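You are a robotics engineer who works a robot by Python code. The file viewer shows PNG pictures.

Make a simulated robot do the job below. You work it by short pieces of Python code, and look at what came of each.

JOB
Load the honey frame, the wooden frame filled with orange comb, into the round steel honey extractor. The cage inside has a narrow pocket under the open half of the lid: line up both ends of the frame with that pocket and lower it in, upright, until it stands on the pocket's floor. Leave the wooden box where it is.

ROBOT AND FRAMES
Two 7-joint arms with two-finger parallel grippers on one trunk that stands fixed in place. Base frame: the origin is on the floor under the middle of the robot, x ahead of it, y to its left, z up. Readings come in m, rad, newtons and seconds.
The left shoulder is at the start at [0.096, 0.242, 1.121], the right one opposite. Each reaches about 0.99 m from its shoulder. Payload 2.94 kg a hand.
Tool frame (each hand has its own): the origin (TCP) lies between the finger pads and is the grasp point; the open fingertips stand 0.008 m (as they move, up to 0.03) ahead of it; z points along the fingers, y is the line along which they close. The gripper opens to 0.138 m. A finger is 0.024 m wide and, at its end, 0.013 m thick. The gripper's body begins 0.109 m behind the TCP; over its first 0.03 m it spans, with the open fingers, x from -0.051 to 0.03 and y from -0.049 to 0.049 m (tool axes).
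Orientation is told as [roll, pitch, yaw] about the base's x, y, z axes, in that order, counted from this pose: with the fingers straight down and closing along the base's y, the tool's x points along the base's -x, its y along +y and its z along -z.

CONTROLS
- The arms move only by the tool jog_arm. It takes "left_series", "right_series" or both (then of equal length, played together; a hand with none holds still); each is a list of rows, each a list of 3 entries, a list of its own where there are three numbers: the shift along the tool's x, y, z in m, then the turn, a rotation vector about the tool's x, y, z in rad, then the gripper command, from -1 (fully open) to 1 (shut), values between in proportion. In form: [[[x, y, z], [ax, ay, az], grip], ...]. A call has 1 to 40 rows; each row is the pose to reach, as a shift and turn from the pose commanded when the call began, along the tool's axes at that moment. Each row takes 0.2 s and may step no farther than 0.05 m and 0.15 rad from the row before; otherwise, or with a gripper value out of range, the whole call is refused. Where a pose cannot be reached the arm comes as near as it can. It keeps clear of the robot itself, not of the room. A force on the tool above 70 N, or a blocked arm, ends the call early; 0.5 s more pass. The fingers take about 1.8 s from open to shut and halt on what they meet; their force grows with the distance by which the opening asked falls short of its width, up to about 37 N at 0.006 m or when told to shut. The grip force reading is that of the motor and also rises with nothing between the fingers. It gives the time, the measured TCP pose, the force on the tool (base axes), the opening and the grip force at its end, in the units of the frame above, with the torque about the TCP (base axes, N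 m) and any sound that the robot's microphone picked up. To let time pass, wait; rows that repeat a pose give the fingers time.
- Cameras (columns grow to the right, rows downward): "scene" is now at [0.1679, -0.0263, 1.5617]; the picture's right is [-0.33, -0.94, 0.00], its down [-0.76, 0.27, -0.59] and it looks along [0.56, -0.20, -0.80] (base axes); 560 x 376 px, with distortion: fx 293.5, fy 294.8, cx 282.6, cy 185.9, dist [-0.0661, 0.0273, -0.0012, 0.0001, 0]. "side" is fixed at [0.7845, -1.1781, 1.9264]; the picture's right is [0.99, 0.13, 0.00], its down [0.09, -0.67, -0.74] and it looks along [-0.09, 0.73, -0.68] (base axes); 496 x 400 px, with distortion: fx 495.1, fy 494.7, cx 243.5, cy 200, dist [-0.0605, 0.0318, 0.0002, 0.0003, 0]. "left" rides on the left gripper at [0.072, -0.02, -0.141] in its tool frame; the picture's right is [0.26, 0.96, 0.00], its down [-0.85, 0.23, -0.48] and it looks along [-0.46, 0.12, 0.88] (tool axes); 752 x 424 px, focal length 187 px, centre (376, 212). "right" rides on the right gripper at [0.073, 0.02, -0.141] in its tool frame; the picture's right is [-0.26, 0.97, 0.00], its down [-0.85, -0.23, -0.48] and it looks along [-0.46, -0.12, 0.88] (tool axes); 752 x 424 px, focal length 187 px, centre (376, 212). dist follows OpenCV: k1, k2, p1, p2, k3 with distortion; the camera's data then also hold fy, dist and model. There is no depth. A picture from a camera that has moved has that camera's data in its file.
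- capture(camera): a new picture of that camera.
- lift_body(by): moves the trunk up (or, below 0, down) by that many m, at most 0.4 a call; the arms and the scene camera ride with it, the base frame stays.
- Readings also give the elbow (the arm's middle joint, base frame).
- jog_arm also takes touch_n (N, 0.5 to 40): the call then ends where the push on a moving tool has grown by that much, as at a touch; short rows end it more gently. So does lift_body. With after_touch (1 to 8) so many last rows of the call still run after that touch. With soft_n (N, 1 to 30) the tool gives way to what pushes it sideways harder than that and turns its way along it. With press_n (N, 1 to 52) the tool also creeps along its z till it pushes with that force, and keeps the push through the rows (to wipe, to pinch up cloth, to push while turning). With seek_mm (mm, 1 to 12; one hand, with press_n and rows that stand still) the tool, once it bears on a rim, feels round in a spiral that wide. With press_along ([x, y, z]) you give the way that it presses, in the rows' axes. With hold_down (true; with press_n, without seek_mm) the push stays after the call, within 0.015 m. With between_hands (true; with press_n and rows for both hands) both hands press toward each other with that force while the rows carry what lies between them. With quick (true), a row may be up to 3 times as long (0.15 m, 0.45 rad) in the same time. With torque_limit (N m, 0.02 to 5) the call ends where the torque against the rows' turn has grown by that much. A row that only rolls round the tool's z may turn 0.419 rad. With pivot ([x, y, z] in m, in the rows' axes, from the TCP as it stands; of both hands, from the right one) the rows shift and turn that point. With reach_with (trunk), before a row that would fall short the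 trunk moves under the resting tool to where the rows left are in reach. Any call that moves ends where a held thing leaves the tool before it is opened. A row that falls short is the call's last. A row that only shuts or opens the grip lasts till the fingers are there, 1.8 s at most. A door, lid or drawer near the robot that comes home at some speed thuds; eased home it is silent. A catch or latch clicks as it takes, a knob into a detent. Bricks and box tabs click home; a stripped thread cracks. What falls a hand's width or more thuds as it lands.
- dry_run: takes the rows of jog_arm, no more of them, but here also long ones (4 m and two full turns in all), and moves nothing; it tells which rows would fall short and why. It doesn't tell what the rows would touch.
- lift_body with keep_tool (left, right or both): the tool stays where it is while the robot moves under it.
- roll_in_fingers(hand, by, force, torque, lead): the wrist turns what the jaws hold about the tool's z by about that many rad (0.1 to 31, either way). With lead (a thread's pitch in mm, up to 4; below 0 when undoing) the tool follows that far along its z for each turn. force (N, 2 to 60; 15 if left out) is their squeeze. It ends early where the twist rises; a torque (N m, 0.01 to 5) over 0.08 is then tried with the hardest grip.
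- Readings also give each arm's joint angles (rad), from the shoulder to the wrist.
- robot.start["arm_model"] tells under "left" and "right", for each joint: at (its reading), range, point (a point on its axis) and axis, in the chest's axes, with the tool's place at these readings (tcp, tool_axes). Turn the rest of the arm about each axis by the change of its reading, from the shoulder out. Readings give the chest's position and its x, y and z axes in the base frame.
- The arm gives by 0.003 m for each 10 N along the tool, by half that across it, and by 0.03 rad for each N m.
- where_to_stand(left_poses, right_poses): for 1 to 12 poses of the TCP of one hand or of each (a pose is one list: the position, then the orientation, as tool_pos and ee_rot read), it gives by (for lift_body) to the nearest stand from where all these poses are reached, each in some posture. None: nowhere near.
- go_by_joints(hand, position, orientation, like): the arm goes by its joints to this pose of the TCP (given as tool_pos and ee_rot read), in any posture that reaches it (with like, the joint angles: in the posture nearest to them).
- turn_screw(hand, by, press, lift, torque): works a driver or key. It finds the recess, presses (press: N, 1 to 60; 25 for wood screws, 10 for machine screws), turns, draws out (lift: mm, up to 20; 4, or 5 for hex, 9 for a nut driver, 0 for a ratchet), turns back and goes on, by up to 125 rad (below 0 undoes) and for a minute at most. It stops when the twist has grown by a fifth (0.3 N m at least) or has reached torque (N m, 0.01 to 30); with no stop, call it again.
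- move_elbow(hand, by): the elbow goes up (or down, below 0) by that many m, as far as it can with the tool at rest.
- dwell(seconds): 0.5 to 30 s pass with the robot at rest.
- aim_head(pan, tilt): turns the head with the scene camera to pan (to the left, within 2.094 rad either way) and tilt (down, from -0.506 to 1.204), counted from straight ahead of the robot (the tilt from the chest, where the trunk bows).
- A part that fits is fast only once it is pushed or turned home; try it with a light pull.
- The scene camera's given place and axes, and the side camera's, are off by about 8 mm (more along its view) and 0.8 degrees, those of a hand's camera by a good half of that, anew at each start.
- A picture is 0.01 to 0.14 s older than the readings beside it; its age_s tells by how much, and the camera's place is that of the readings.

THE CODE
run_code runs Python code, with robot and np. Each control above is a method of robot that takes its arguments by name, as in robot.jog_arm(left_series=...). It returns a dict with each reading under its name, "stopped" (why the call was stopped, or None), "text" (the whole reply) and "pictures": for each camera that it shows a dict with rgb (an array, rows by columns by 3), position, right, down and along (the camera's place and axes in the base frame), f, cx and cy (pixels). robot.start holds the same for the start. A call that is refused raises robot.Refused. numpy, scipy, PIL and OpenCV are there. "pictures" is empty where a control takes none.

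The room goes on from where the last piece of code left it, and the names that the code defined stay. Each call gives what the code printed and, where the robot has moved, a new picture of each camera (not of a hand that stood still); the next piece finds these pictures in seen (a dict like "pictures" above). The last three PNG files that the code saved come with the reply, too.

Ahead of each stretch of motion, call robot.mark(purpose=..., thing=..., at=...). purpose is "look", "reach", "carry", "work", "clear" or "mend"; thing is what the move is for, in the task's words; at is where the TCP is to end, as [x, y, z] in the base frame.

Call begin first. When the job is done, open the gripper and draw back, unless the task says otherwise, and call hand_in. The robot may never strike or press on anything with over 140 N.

Request:
begin()

```text
The code runs in /workdir/runs/start0.
t: 0.0
left_tool_pos: [0.6059, 0.2851, 0.9914]
left_ee_rot: [0.0, 0.001, 0.0]
left_wrist_force: [-0.1, 1.0, -0.1]
left_wrist_torque: [0.0, -0.01, -0.04]
left_finger_gap: 0.1378
left_finger_force: 0.1
left_joint angles: [1.651, 1.262, -1.232, 1.492, -1.375, 1.693, -2.531]
left_elbow: [0.348, 0.5091, 1.2003]
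right_tool_pos: [0.5485, -0.2126, 1.0261]
right_ee_rot: [0.003, 0.001, -0.003]
right_wrist_force: [-0.6, 0.1, -0.4]
right_wrist_torque: [0.03, 0.0, -0.02]
right_finger_gap: 0.138
right_finger_force: 0.0
right_joint angles: [1.632, 1.19, -1.047, 1.674, -1.361, 1.813, -2.253]
right_elbow: [0.365, -0.4952, 1.1946]
trunk travel left (down, up): [-0.275, 0.459]
chest position: [0.0517, -0.0009, 1.1034]
chest axes: [[0.9898, 0.0, -0.1428], [0.0, 1.0, 0.0], [0.1428, 0.0, 0.9898]]
head pan, tilt: [-0.335, 0.935]
at 0 s; pictures: scene, right, left, side
```

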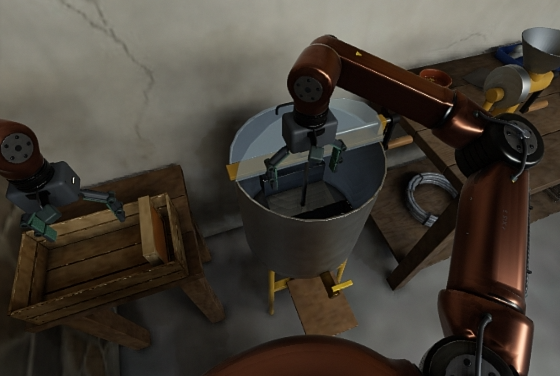

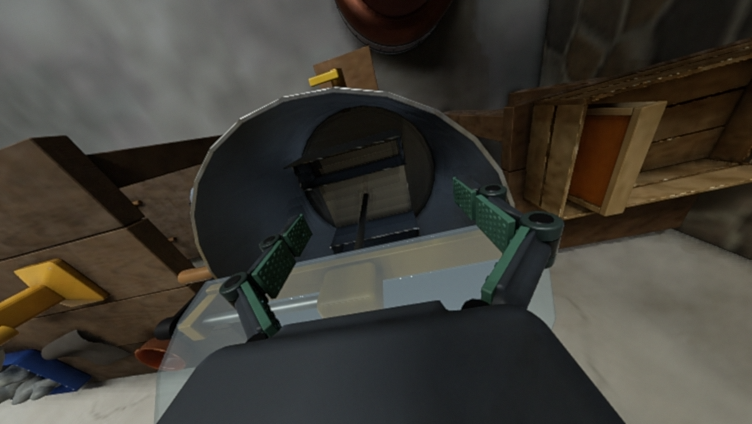

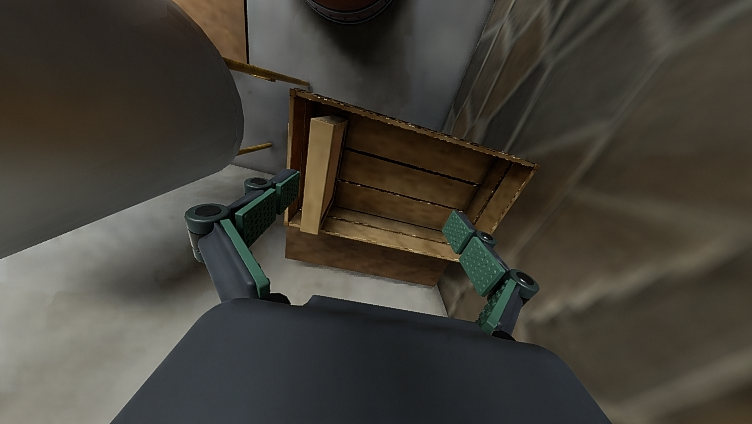

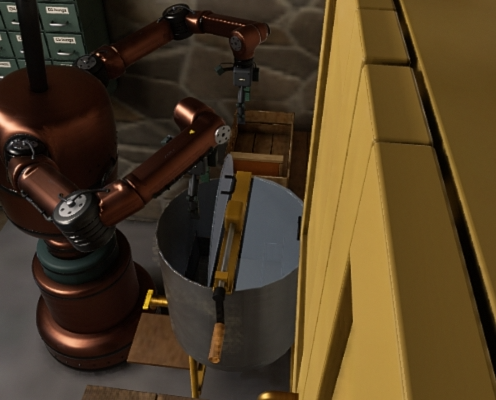

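```python
import cv2, pickle
from PIL import Image
S=robot.start
print(S.keys())
P=S['pictures']
for k,v in P.items():
    print(k,{a:(b if a!='rgb' else b.shape) for a,b in v.items()})
def crop(p,box,sc,name,gamma=0.7):
    im=p['rgb'][box[1]:box[3],box[0]:box[2]]
    im=(255*(im/255.)**gamma).astype(np.uint8)
    im=cv2.resize(im,None,fx=sc,fy=sc,interpolation=cv2.INTER_CUBIC)
    Image.fromarray(im).save(name)
crop(P['scene'],(0,70,420,350),3,'a.png')
crop(P['right'],(180,60,560,320),3.5,'b.png',0.55)
crop(P['side'],(130,80,330,400),4,'c.png')
print(S['arm_model'])
```

```text
dict_keys(['stopped', 'text', 't', 'left_tool_pos', 'left_ee_rot', 'left_wrist_force', 'left_wrist_torque', 'left_finger_gap', 'left_finger_force', 'left_joint angles', 'left_elbow', 'right_tool_pos', 'right_ee_rot', 'right_wrist_force', 'right_wrist_torque', 'right_finger_gap', 'right_finger_force', 'right_joint angles', 'right_elbow', 'trunk travel left (down, up)', 'chest position', 'chest axes', 'head pan, tilt', 'pictures', 'arm_model'])
scene {'position': array([ 0.1679, -0.0263,  1.5617]), 'right': array([-3.296e-01, -9.441e-01,  2.000e-04]), 'down': array([-0.7598,  0.2651, -0.5936]), 'along': array([ 0.5604, -0.1958, -0.8047]), 'f': 293.5, 'cx': 282.6, 'cy': 185.9, 'fy': 294.8, 'dist': array([-0.0661,  0.0273, -0.0012,  0.0001,  0.    ]), 'model': 'radial', 'age_s': 0.052, 'rgb': (376, 560, 3)}
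right {'position': array([ 0.4785, -0.1919,  1.1668]), 'right': array([0.2637, 0.9646, 0.0014]), 'down': array([ 0.8491, -0.2328,  0.4742]), 'along': array([ 0.4577, -0.1239, -0.8805]), 'f': 186.7, 'cx': 376.0, 'cy': 212.0, 'age_s': 0.053, 'rgb': (424, 752, 3)}
left {'position': array([0.5345, 0.2672, 1.1326]), 'right': array([-0.2624,  0.965 , -0.001 ]), 'down': array([0.8487, 0.2312, 0.4757]), 'along': array([ 0.4593,  0.124 , -0.8796]), 'f': 186.7, 'cx': 376.0, 'cy': 212.0, 'age_s': 0.038, 'rgb': (424, 752, 3)}
side {'position': array([ 0.7845, -1.1781,  1.9264]), 'right': array([0.9919, 0.1271, 0.    ]), 'down': array([ 0.0858, -0.6698, -0.7376]), 'along': array([-0.0938,  0.7316, -0.6753]), 'f': 495.1, 'cx': 243.5, 'cy': 200.0, 'fy': 494.7, 'dist': array([-0.0605,  0.0318,  0.0002,  0.0003,  0.    ]), 'model': 'radial', 'age_s': 0.03, 'rgb': (400, 496, 3)}
{'left': {'at': [1.65038, 1.26222, -1.23203, 1.49278, -1.37514, 1.69384, -2.52985], 'range': [[-1.15192, 2.96706], [-0.40143, 2.56563], [-2.56563, 2.56563], [0.03491, 2.51327], [-2.86234, 2.86234], [-2.00713, 2.00713], [-3.00197, 3.00197]], 'point': [[0.0195, 0.1749, 0.0001], [0.0413, 0.2419, 0.0226], [0.1053, 0.3284, 0.0547], [0.2782, 0.5103, 0.1366], [0.3814, 0.4732, 0.1714], [0.5292, 0.2858, 0.2219], [0.5371, 0.2858, 0.1675]], 'axis': [[0.0001, -0.9553, -0.2956], [-0.0798, -0.2946, 0.9523], [-0.5698, -0.7704, -0.2861], [0.3471, 0.09, -0.9335], [-0.787, 0.5692, -0.2378], [0.5677, 0.8191, 0.0818], [-0.1429, 0.0003, 0.9897]], 'slides': [False, False, False, False, False, False, False], 'tcp': [0.566, 0.2857, -0.0325], 'tool_axes': [[-0.9897, -0.0008, -0.1429], [-0.0008, 1.0, -0.0004], [0.1429, -0.0003, -0.9897]]}, 'right': {'at': [1.63188, 1.18944, -1.04685, 1.67429, -1.36171, 1.81322, -2.25252], 'range': [[-1.15192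, 2.96706], [-0.40143, 2.56563], [-2.56563, 2.56563], [0.03491, 2.51327], [-2.86234, 2.86234], [-2.00713, 2.00713], [-3.00197, 3.00197]], 'point': [[0.0195, -0.175, 0.0], [0.0413, -0.2421, 0.0222], [0.1119, -0.3241, 0.0521], [0.297, -0.4941, 0.1332], [0.3822, -0.4317, 0.1788], [0.4663, -0.2135, 0.2483], [0.4742, -0.2134, 0.1938]], 'axis': [[-0.0001, -0.9554, 0.2955], [0.0614, -0.2949, -0.9535], [0.6285, -0.7307, 0.2665], [-0.4411, -0.0527, 0.8959], [0.5722, 0.7526, 0.3259], [-0.7679, 0.6312, -0.1093], [0.1421, 0.0016, -0.9898]], 'slides': [False, False, False, False, False, False, False], 'tcp': [0.5029, -0.2131, -0.0061], 'tool_axes': [[-0.9898, 0.0013, -0.1421], [0.0011, 1.0, 0.0017], [0.1421, 0.0016, -0.9898]]}}
at 0 s; pictures: a.png, b.png, c.png
```

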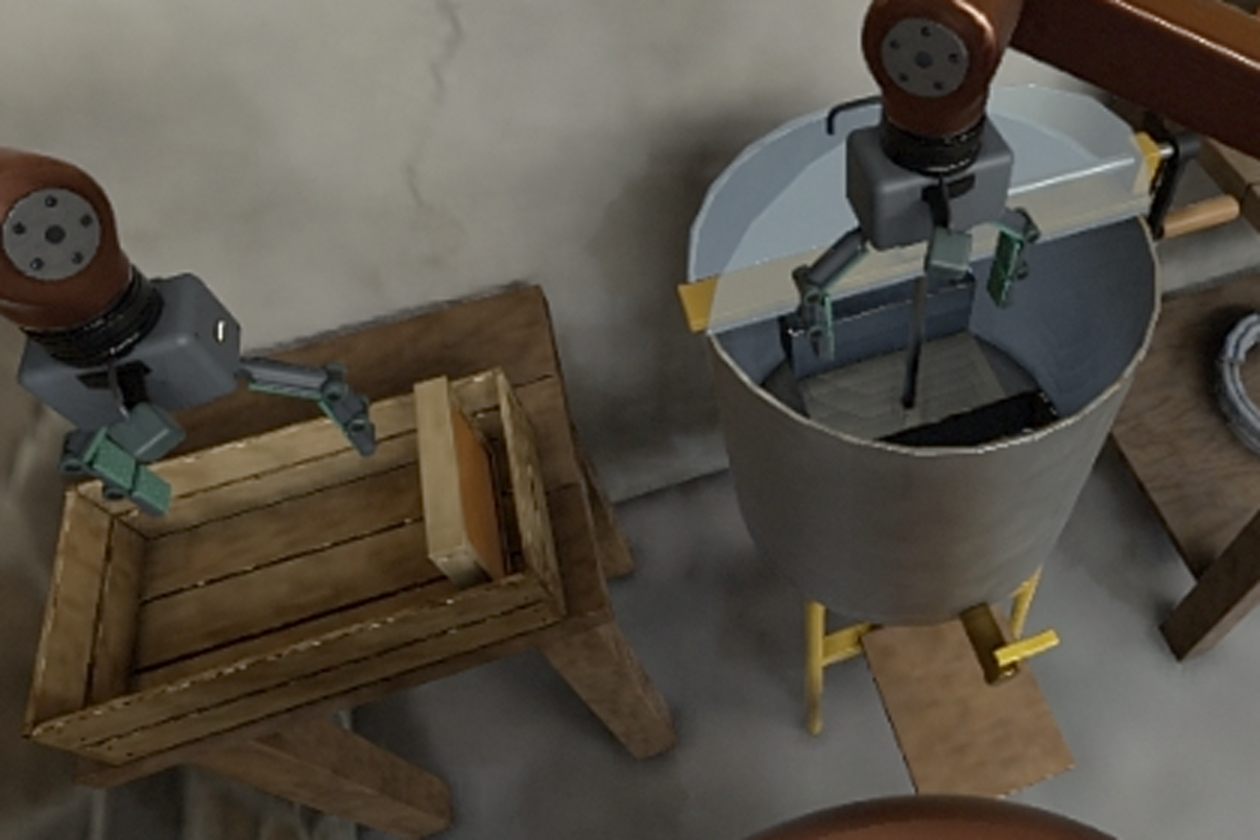

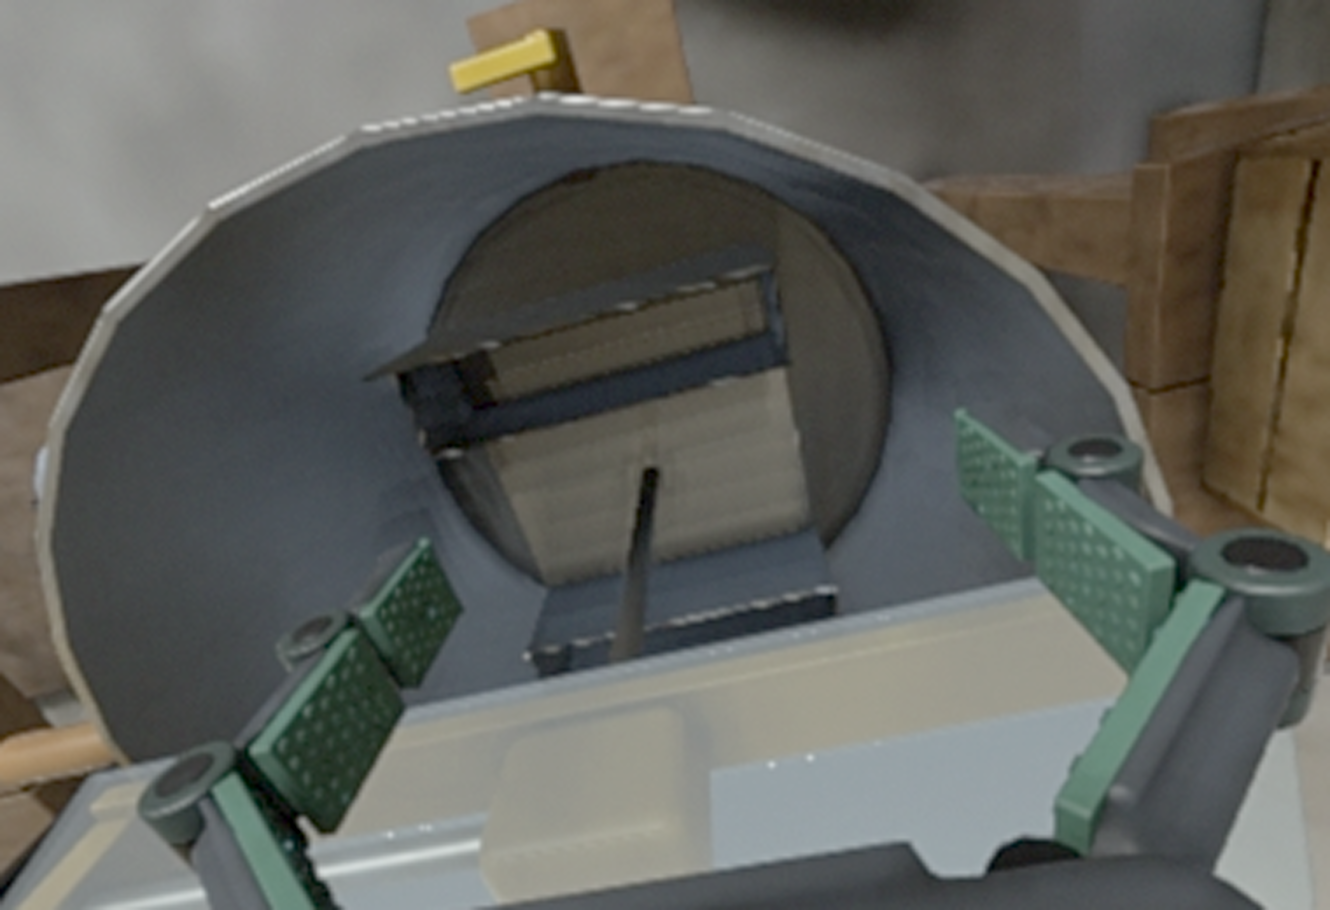

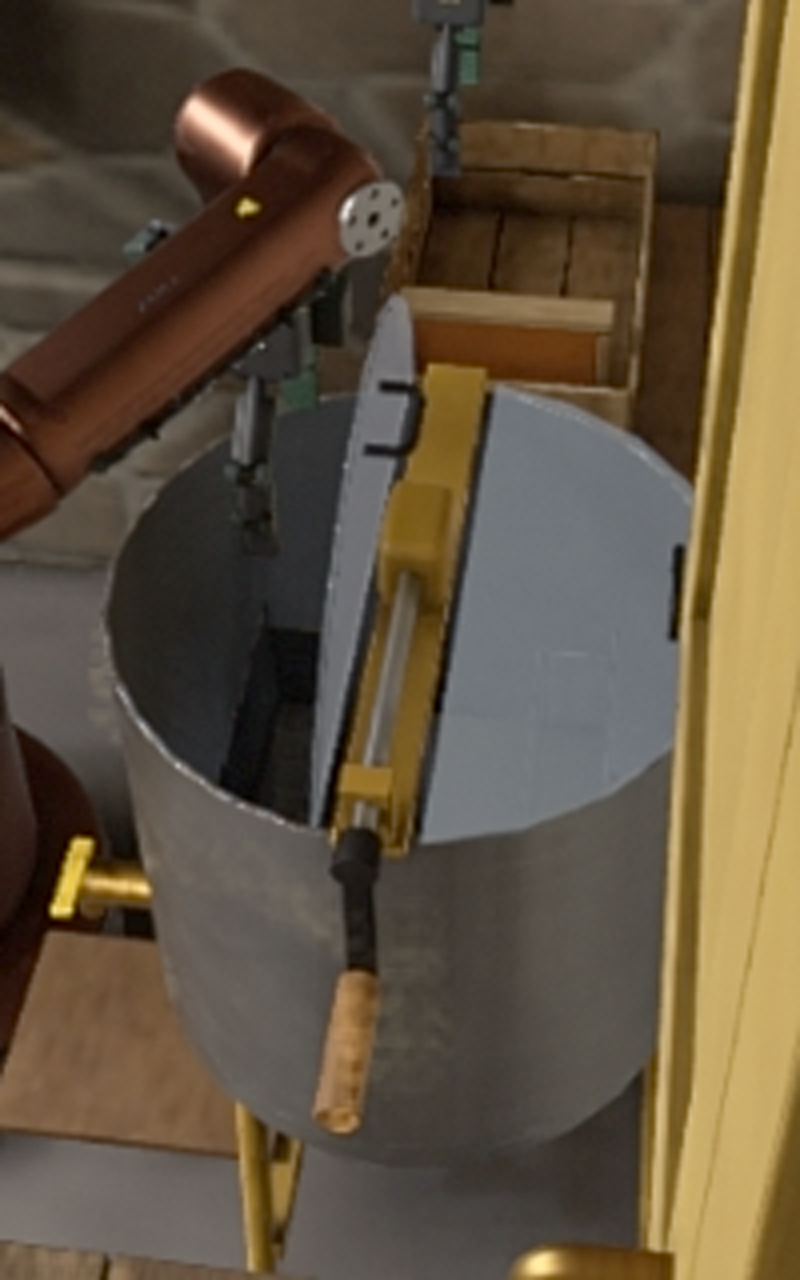

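```python
def Kof(p):
    return np.array([[p['f'],0,p['cx']],[0,p.get('fy',p['f']),p['cy']],[0,0,1.]]), np.array(p.get('dist',[0,0,0,0,0]),float)
def Rof(p):
    R=np.array([p['right'],p['down'],p['along']],float)
    u,s,vt=np.linalg.svd(R); return u@vt
def ray(p,uv):
    K,d=Kof(p)
    x=cv2.undistortPoints(np.array([[uv]],float),K,d)[0,0]
    v=Rof(p).T@np.array([x[0],x[1],1]); return np.array(p['position'],float),v/np.linalg.norm(v)
def proj(p,X):
    K,d=Kof(p); X=np.atleast_2d(np.array(X,float))
    Xc=(X-p['position'])@Rof(p).T
    return cv2.projectPoints(Xc,np.zeros(3),np.zeros(3),K,d)[0][:,0]
def tri(obs):
    A=np.zeros((3,3));b=np.zeros(3)
    for p,uv in obs:
        o,v=ray(p,uv); M=np.eye(3)-np.outer(v,v);A+=M;b+=M@o
    X=np.linalg.solve(A,b)
    return X.round(4),[ (proj(p,X)[0]-uv).round(1) for p,uv in obs]
def onz(p,uv,z):
    o,v=ray(p,uv); return (o+v*(z-o[2])/v[2]).round(4)
def gcrop(p,box,sc,name,gamma=0.7,step=10,pts=None,lines=None,gain=1.0):
    im=p['rgb'][box[1]:box[3],box[0]:box[2]]
    im=np.clip(255*(gain*im/255.)**gamma,0,255).astype(np.uint8)
    im=cv2.resize(im,None,fx=sc,fy=sc,interpolation=cv2.INTER_CUBIC)
    f=lambda u,v:(int(round((u-box[0]+.5)*sc-.5)),int(round((v-box[1]+.5)*sc-.5)))
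    for u in range((box[0]//step+1)*step,box[2],step):
        x=f(u,0)[0]; cv2.line(im,(x,0),(x,8),(255,255,0),1); cv2.putText(im,str(u),(x-12,20),0,0.4,(255,255,0),1)
    for v in range((box[1]//step+1)*step,box[3],step):
        y=f(0,v)[1]; cv2.line(im,(0,y),(8,y),(255,255,0),1); cv2.putText(im,str(v),(10,y+4),0,0.4,(255,255,0),1)
    if pts is not None:
        for u,v in proj(p,pts): cv2.circle(im,f(u,v),3,(255,0,0),1)
    if lines is not None:
        for L in lines:
            L=np.array(L,float)
            for a,b in zip(L[:-1],L[1:]):
                q=proj(p,np.linspace(a,b,8))
                for q0,q1 in zip(q[:-1],q[1:]): cv2.line(im,f(*q0),f(*q1),(0,255,0),1)
    Image.fromarray(im).save(name)
gcrop(P['scene'],(120,180,200,280),10,'a.png')
gcrop(P['left'],(275,95,375,250),7,'b.png')
gcrop(P['right'],(540,85,690,230),7,'c.png')
```

```text
at 0 s; pictures: a.png, b.png, c.png
```

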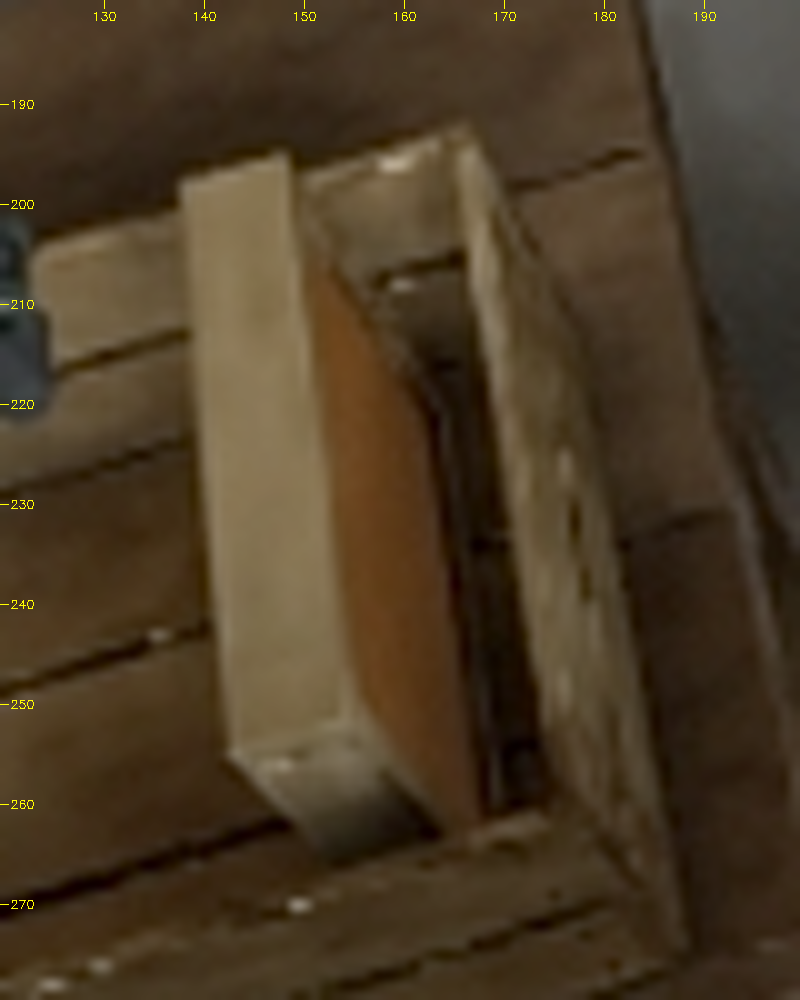

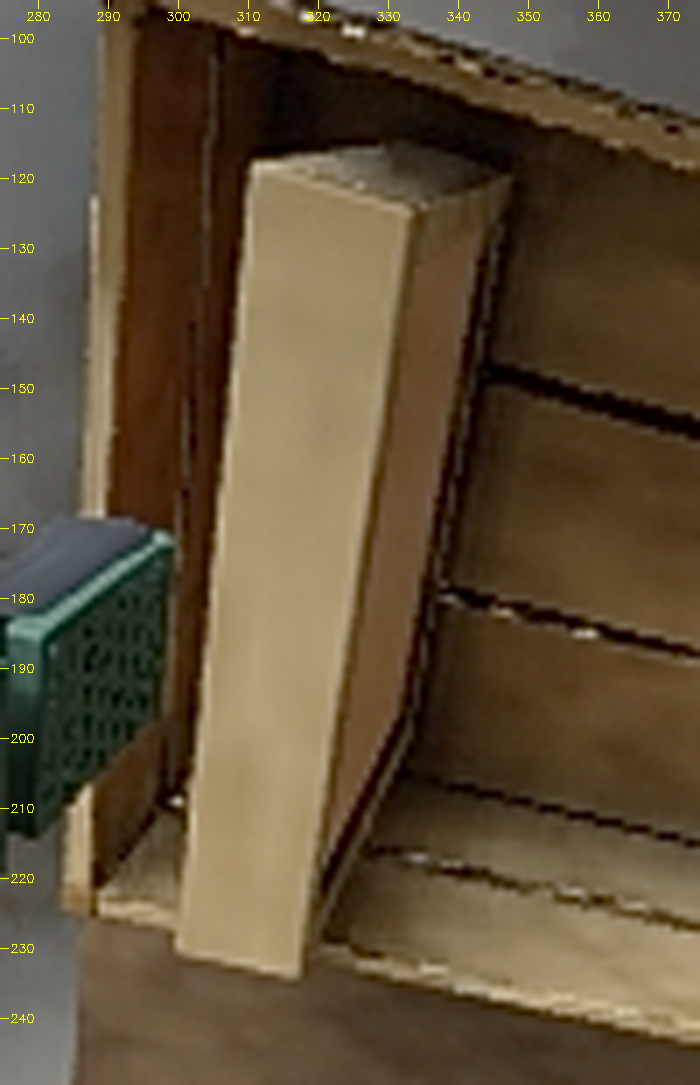

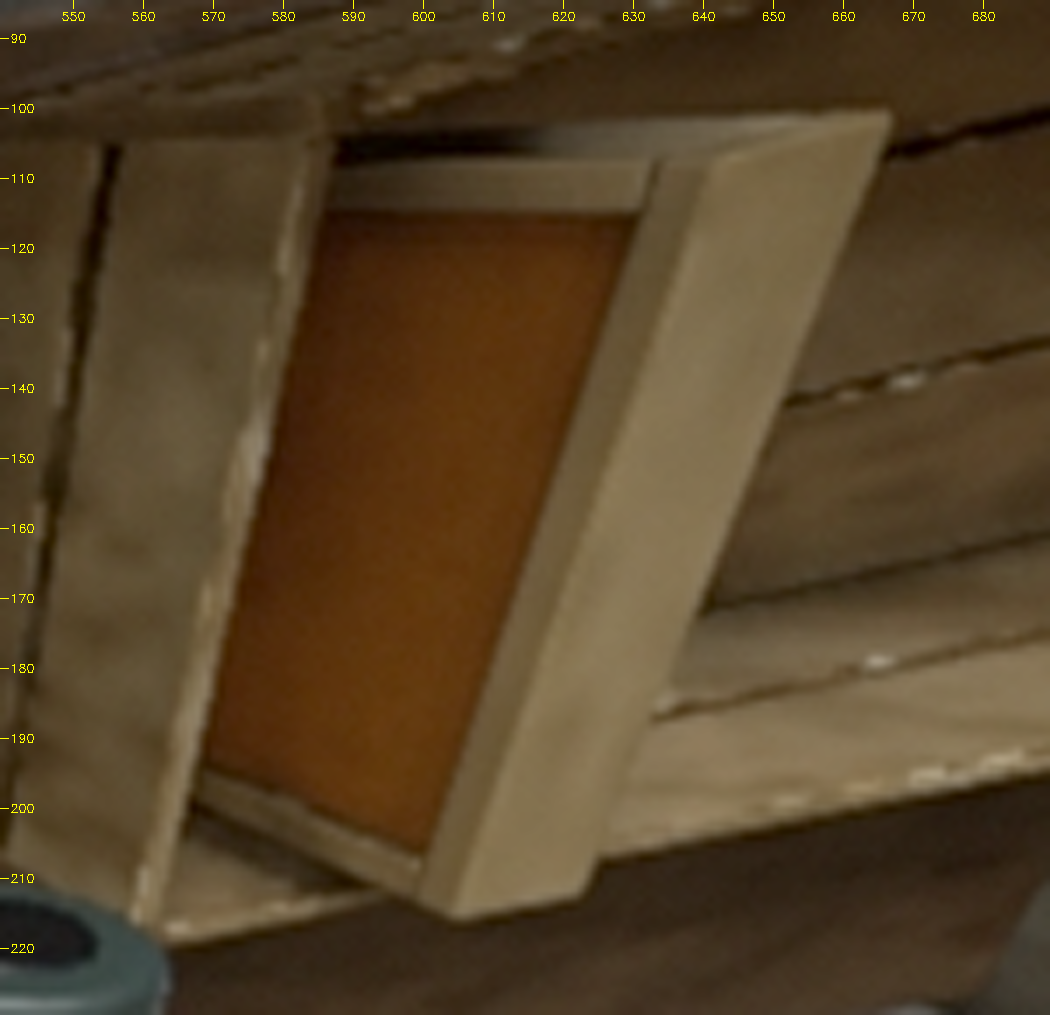

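```python
sc_,L_,R_,sd_=P['scene'],P['left'],P['right'],P['side']
fr={'NR':[(sc_,(154.5,251.5)),(L_,(310.5,117.5)),(R_,(641,108))],
'NL':[(sc_,(142.5,254.5)),(L_,(333.5,124.5)),(R_,(667,100.7))],
'FR':[(sc_,(148.5,194.5)),(L_,(299.5,231)),(R_,(605,216))],
'FL':[(sc_,(137.5,198)),(L_,(317.5,234.3)),(R_,(622.5,212.3))]}
for k,o in fr.items(): print(k,tri(o),tri(o[1:]))
gcrop(P['right'],(270,115,440,270),7,'a.png',0.55,gain=1.5)
gcrop(P['scene'],(235,140,390,230),8,'b.png',0.55,gain=1.5)
gcrop(P['side'],(150,140,300,300),7,'c.png',0.55,gain=1.5)
```

```text
NR (array([0.5705, 0.1849, 0.8545]), [array([ 0.6, -0.2]), array([-0.4,  4.7]), array([ 2.5, -4.9])]) (array([0.5706, 0.1838, 0.8544]), [array([-1.2,  4.5]), array([ 1.4, -4.6])])
NL (array([0.5705, 0.2157, 0.8559]), [array([0.5, 0.1]), array([-0.8,  4.3]), array([ 2.5, -4.3])]) (array([0.5703, 0.2151, 0.8555]), [array([-1.2,  4. ]), array([ 1.5, -4.2])])
FR (array([0.7591, 0.1848, 0.8556]), [array([1. , 0.1]), array([-0.2,  3.1]), array([ 0.3, -2.4])]) (array([0.7589, 0.1831, 0.855 ]), [array([-1. ,  2.6]), array([-0.9, -2.5])])
FL (array([0.7598, 0.2171, 0.8533]), [array([ 1.2, -0.2]), array([0.1, 3.2]), array([ 0.4, -2.9])]) (array([0.7598, 0.215 , 0.853 ]), [array([-1. ,  2.8]), array([-1.1, -2.7])])
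at 0 s; pictures: a.png, b.png, c.png
```

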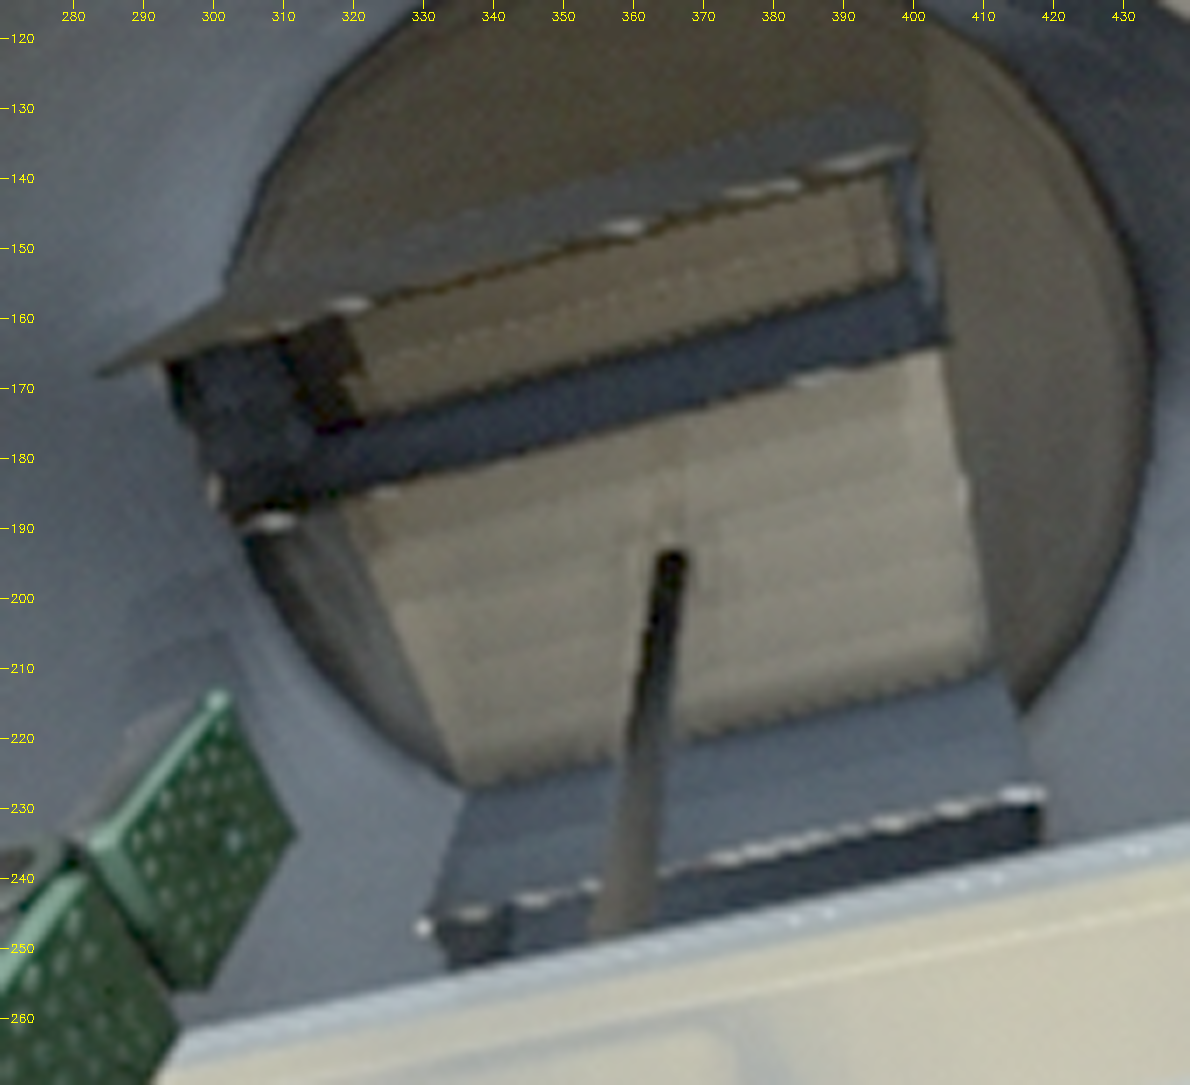

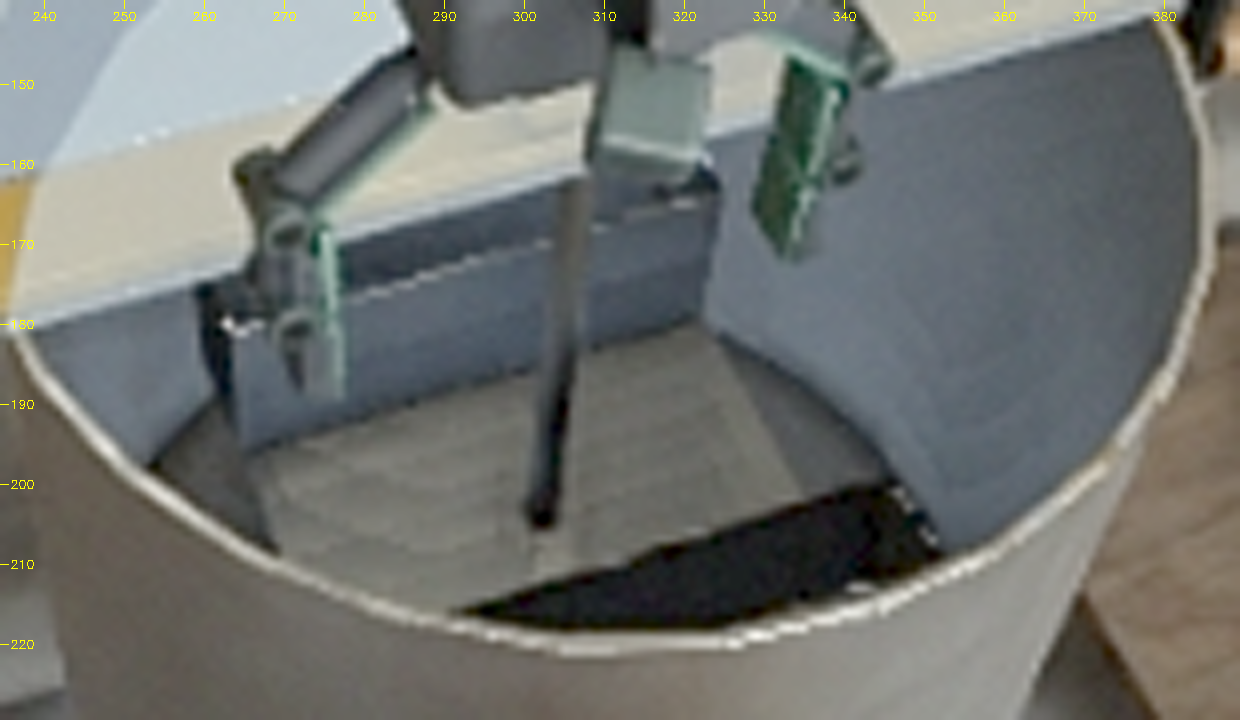

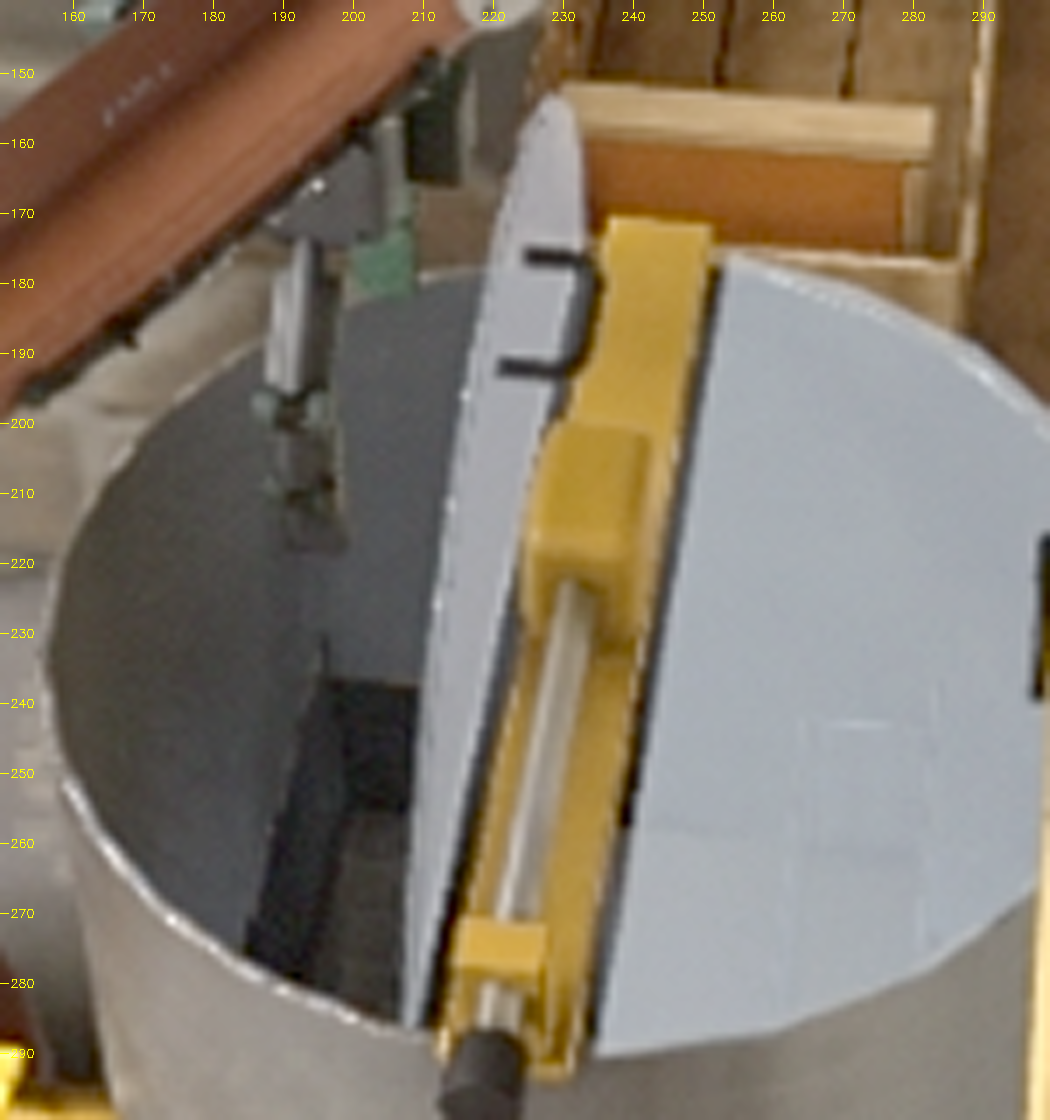

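```python
cg={'shaftbot':[(R_,(365.5,194)),(sc_,(302.3,204.5))],
'far_top_-y':[(R_,(330,247)),(sc_,(324,164))],
'far_top_+y':[(R_,(418.5,228)),(sc_,(263.5,180))],
'far_bot_-y':[(R_,(336,227.5)),(sc_,(322.5,179.5))],
'far_bot_+y':[(R_,(412.5,209.5)),(sc_,(265,196))],
'near_in_top_-y':[(R_,(303,190)),(sc_,(346.5,199.5))],
'outer_top_+y':[(R_,(400,135.5)),(sd_,(196,231))],
}
for k,o in cg.items(): print(k,tri(o))
for z in (0.70,0.71,0.72,0.73,0.74,0.75): print(z,onz(L_,(347.5,119.5),z),onz(L_,(334,198),z))
gcrop(P['right'],(170,60,570,330),3,'a.png',0.6,step=20)
gcrop(P['scene'],(210,80,430,340),4,'b.png',0.6,step=20)
gcrop(P['left'],(130,0,560,300),3,'c.png',0.6,step=20)
```

```text
shaftbot (array([ 0.644 , -0.2625,  0.7433]), [array([0.3, 0.1]), array([0.2, 0. ])])
far_top_-y (array([ 0.6769, -0.3376,  0.8825]), [array([-0.1,  0.1]), array([-0. ,  0.1])])
far_top_+y (array([ 0.7331, -0.1591,  0.808 ]), [array([0.3, 0.8]), array([0.2, 0.5])])
far_bot_-y (array([ 0.7058, -0.3603,  0.7612]), [array([ 0.1, -0. ]), array([ 0.1, -0. ])])
far_bot_+y (array([ 0.7256, -0.1579,  0.7293]), [array([0.3, 0.4]), array([0.2, 0.3])])
near_in_top_-y (array([ 0.576 , -0.3752,  0.8103]), [array([-1.2,  0.7]), array([-0.7,  0.5])])
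outer_top_+y (array([ 0.5156, -0.1662,  0.8518]), [array([-2.1, -2.9]), array([ 1.7, -0.6])])
0.7 [0.5651 0.2137 0.7   ] [0.7494 0.215  0.7   ]
0.71 [0.5644 0.2149 0.71  ] [0.7445 0.2162 0.71  ]
0.72 [0.5637 0.2162 0.72  ] [0.7395 0.2174 0.72  ]
0.73 [0.563  0.2174 0.73  ] [0.7345 0.2186 0.73  ]
0.74 [0.5623 0.2187 0.74  ] [0.7296 0.2198 0.74  ]
0.75 [0.5616 0.2199 0.75  ] [0.7246 0.221  0.75  ]
at 0 s; pictures: a.png, b.png, c.png
```

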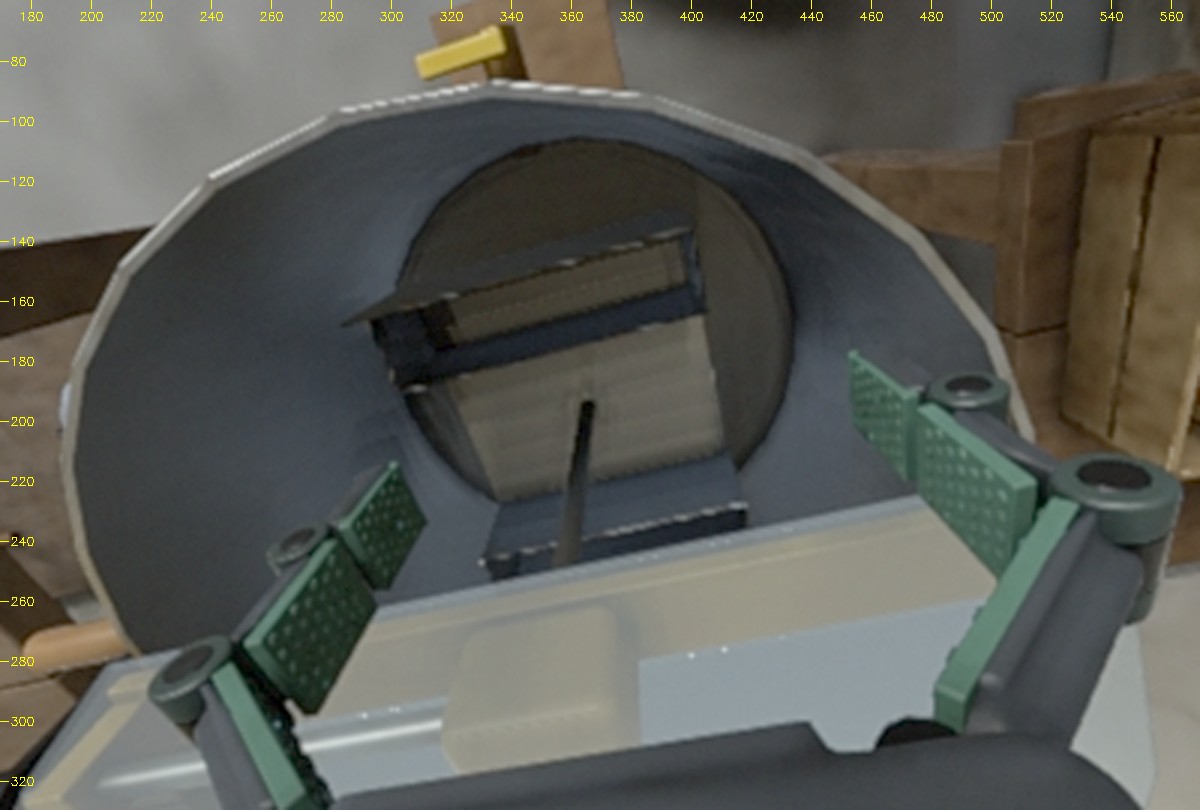

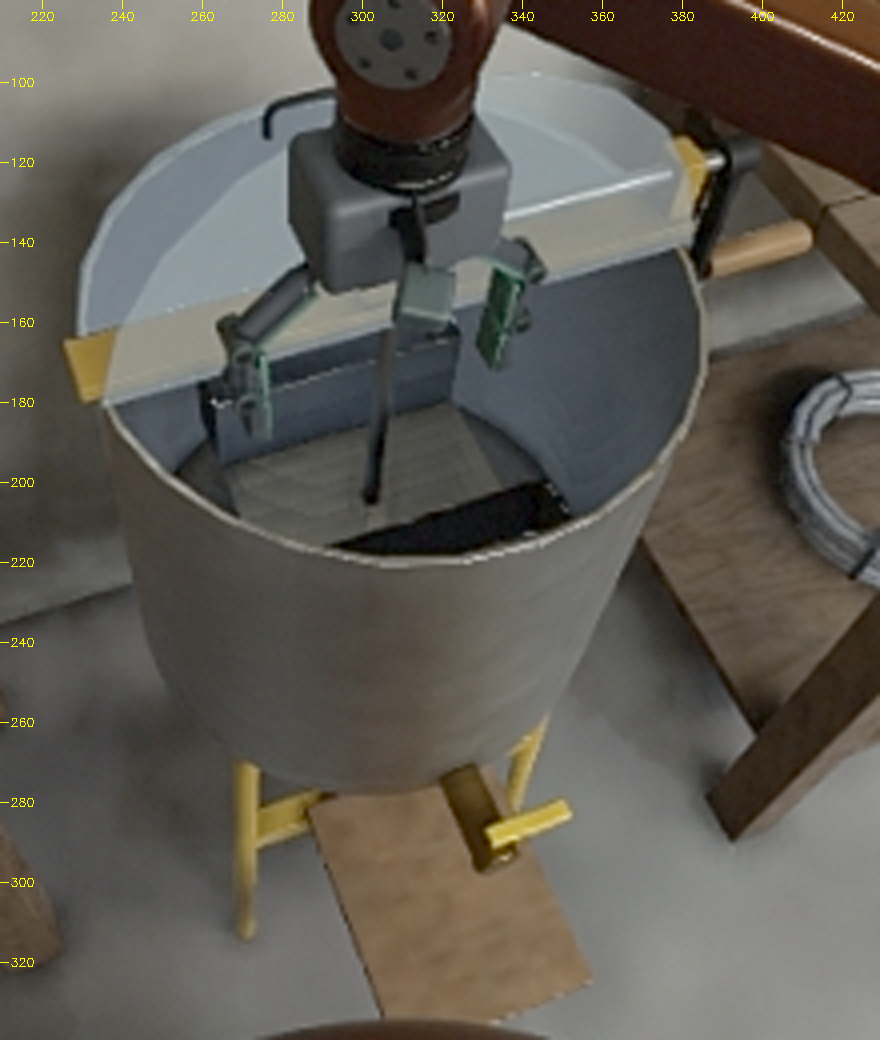

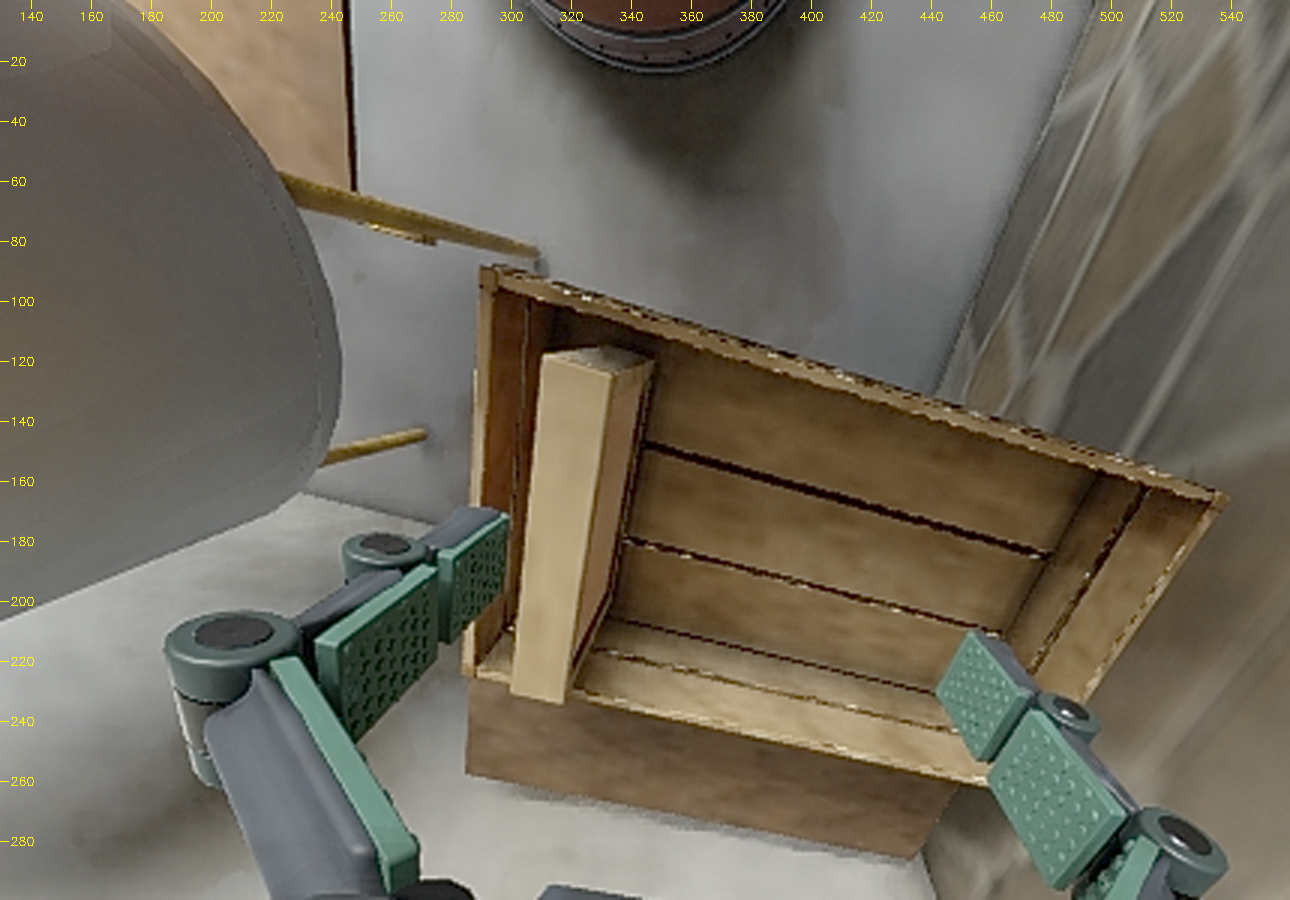

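```python
gcrop(P['side'],(135,215,315,375),6,'a.png',0.6)
gcrop(P['side'],(195,40,315,200),7,'b.png',0.6)
gcrop(P['scene'],(0,150,230,350),5,'c.png',0.6)
```

```text
at 0 s; pictures: a.png, b.png, c.png
```

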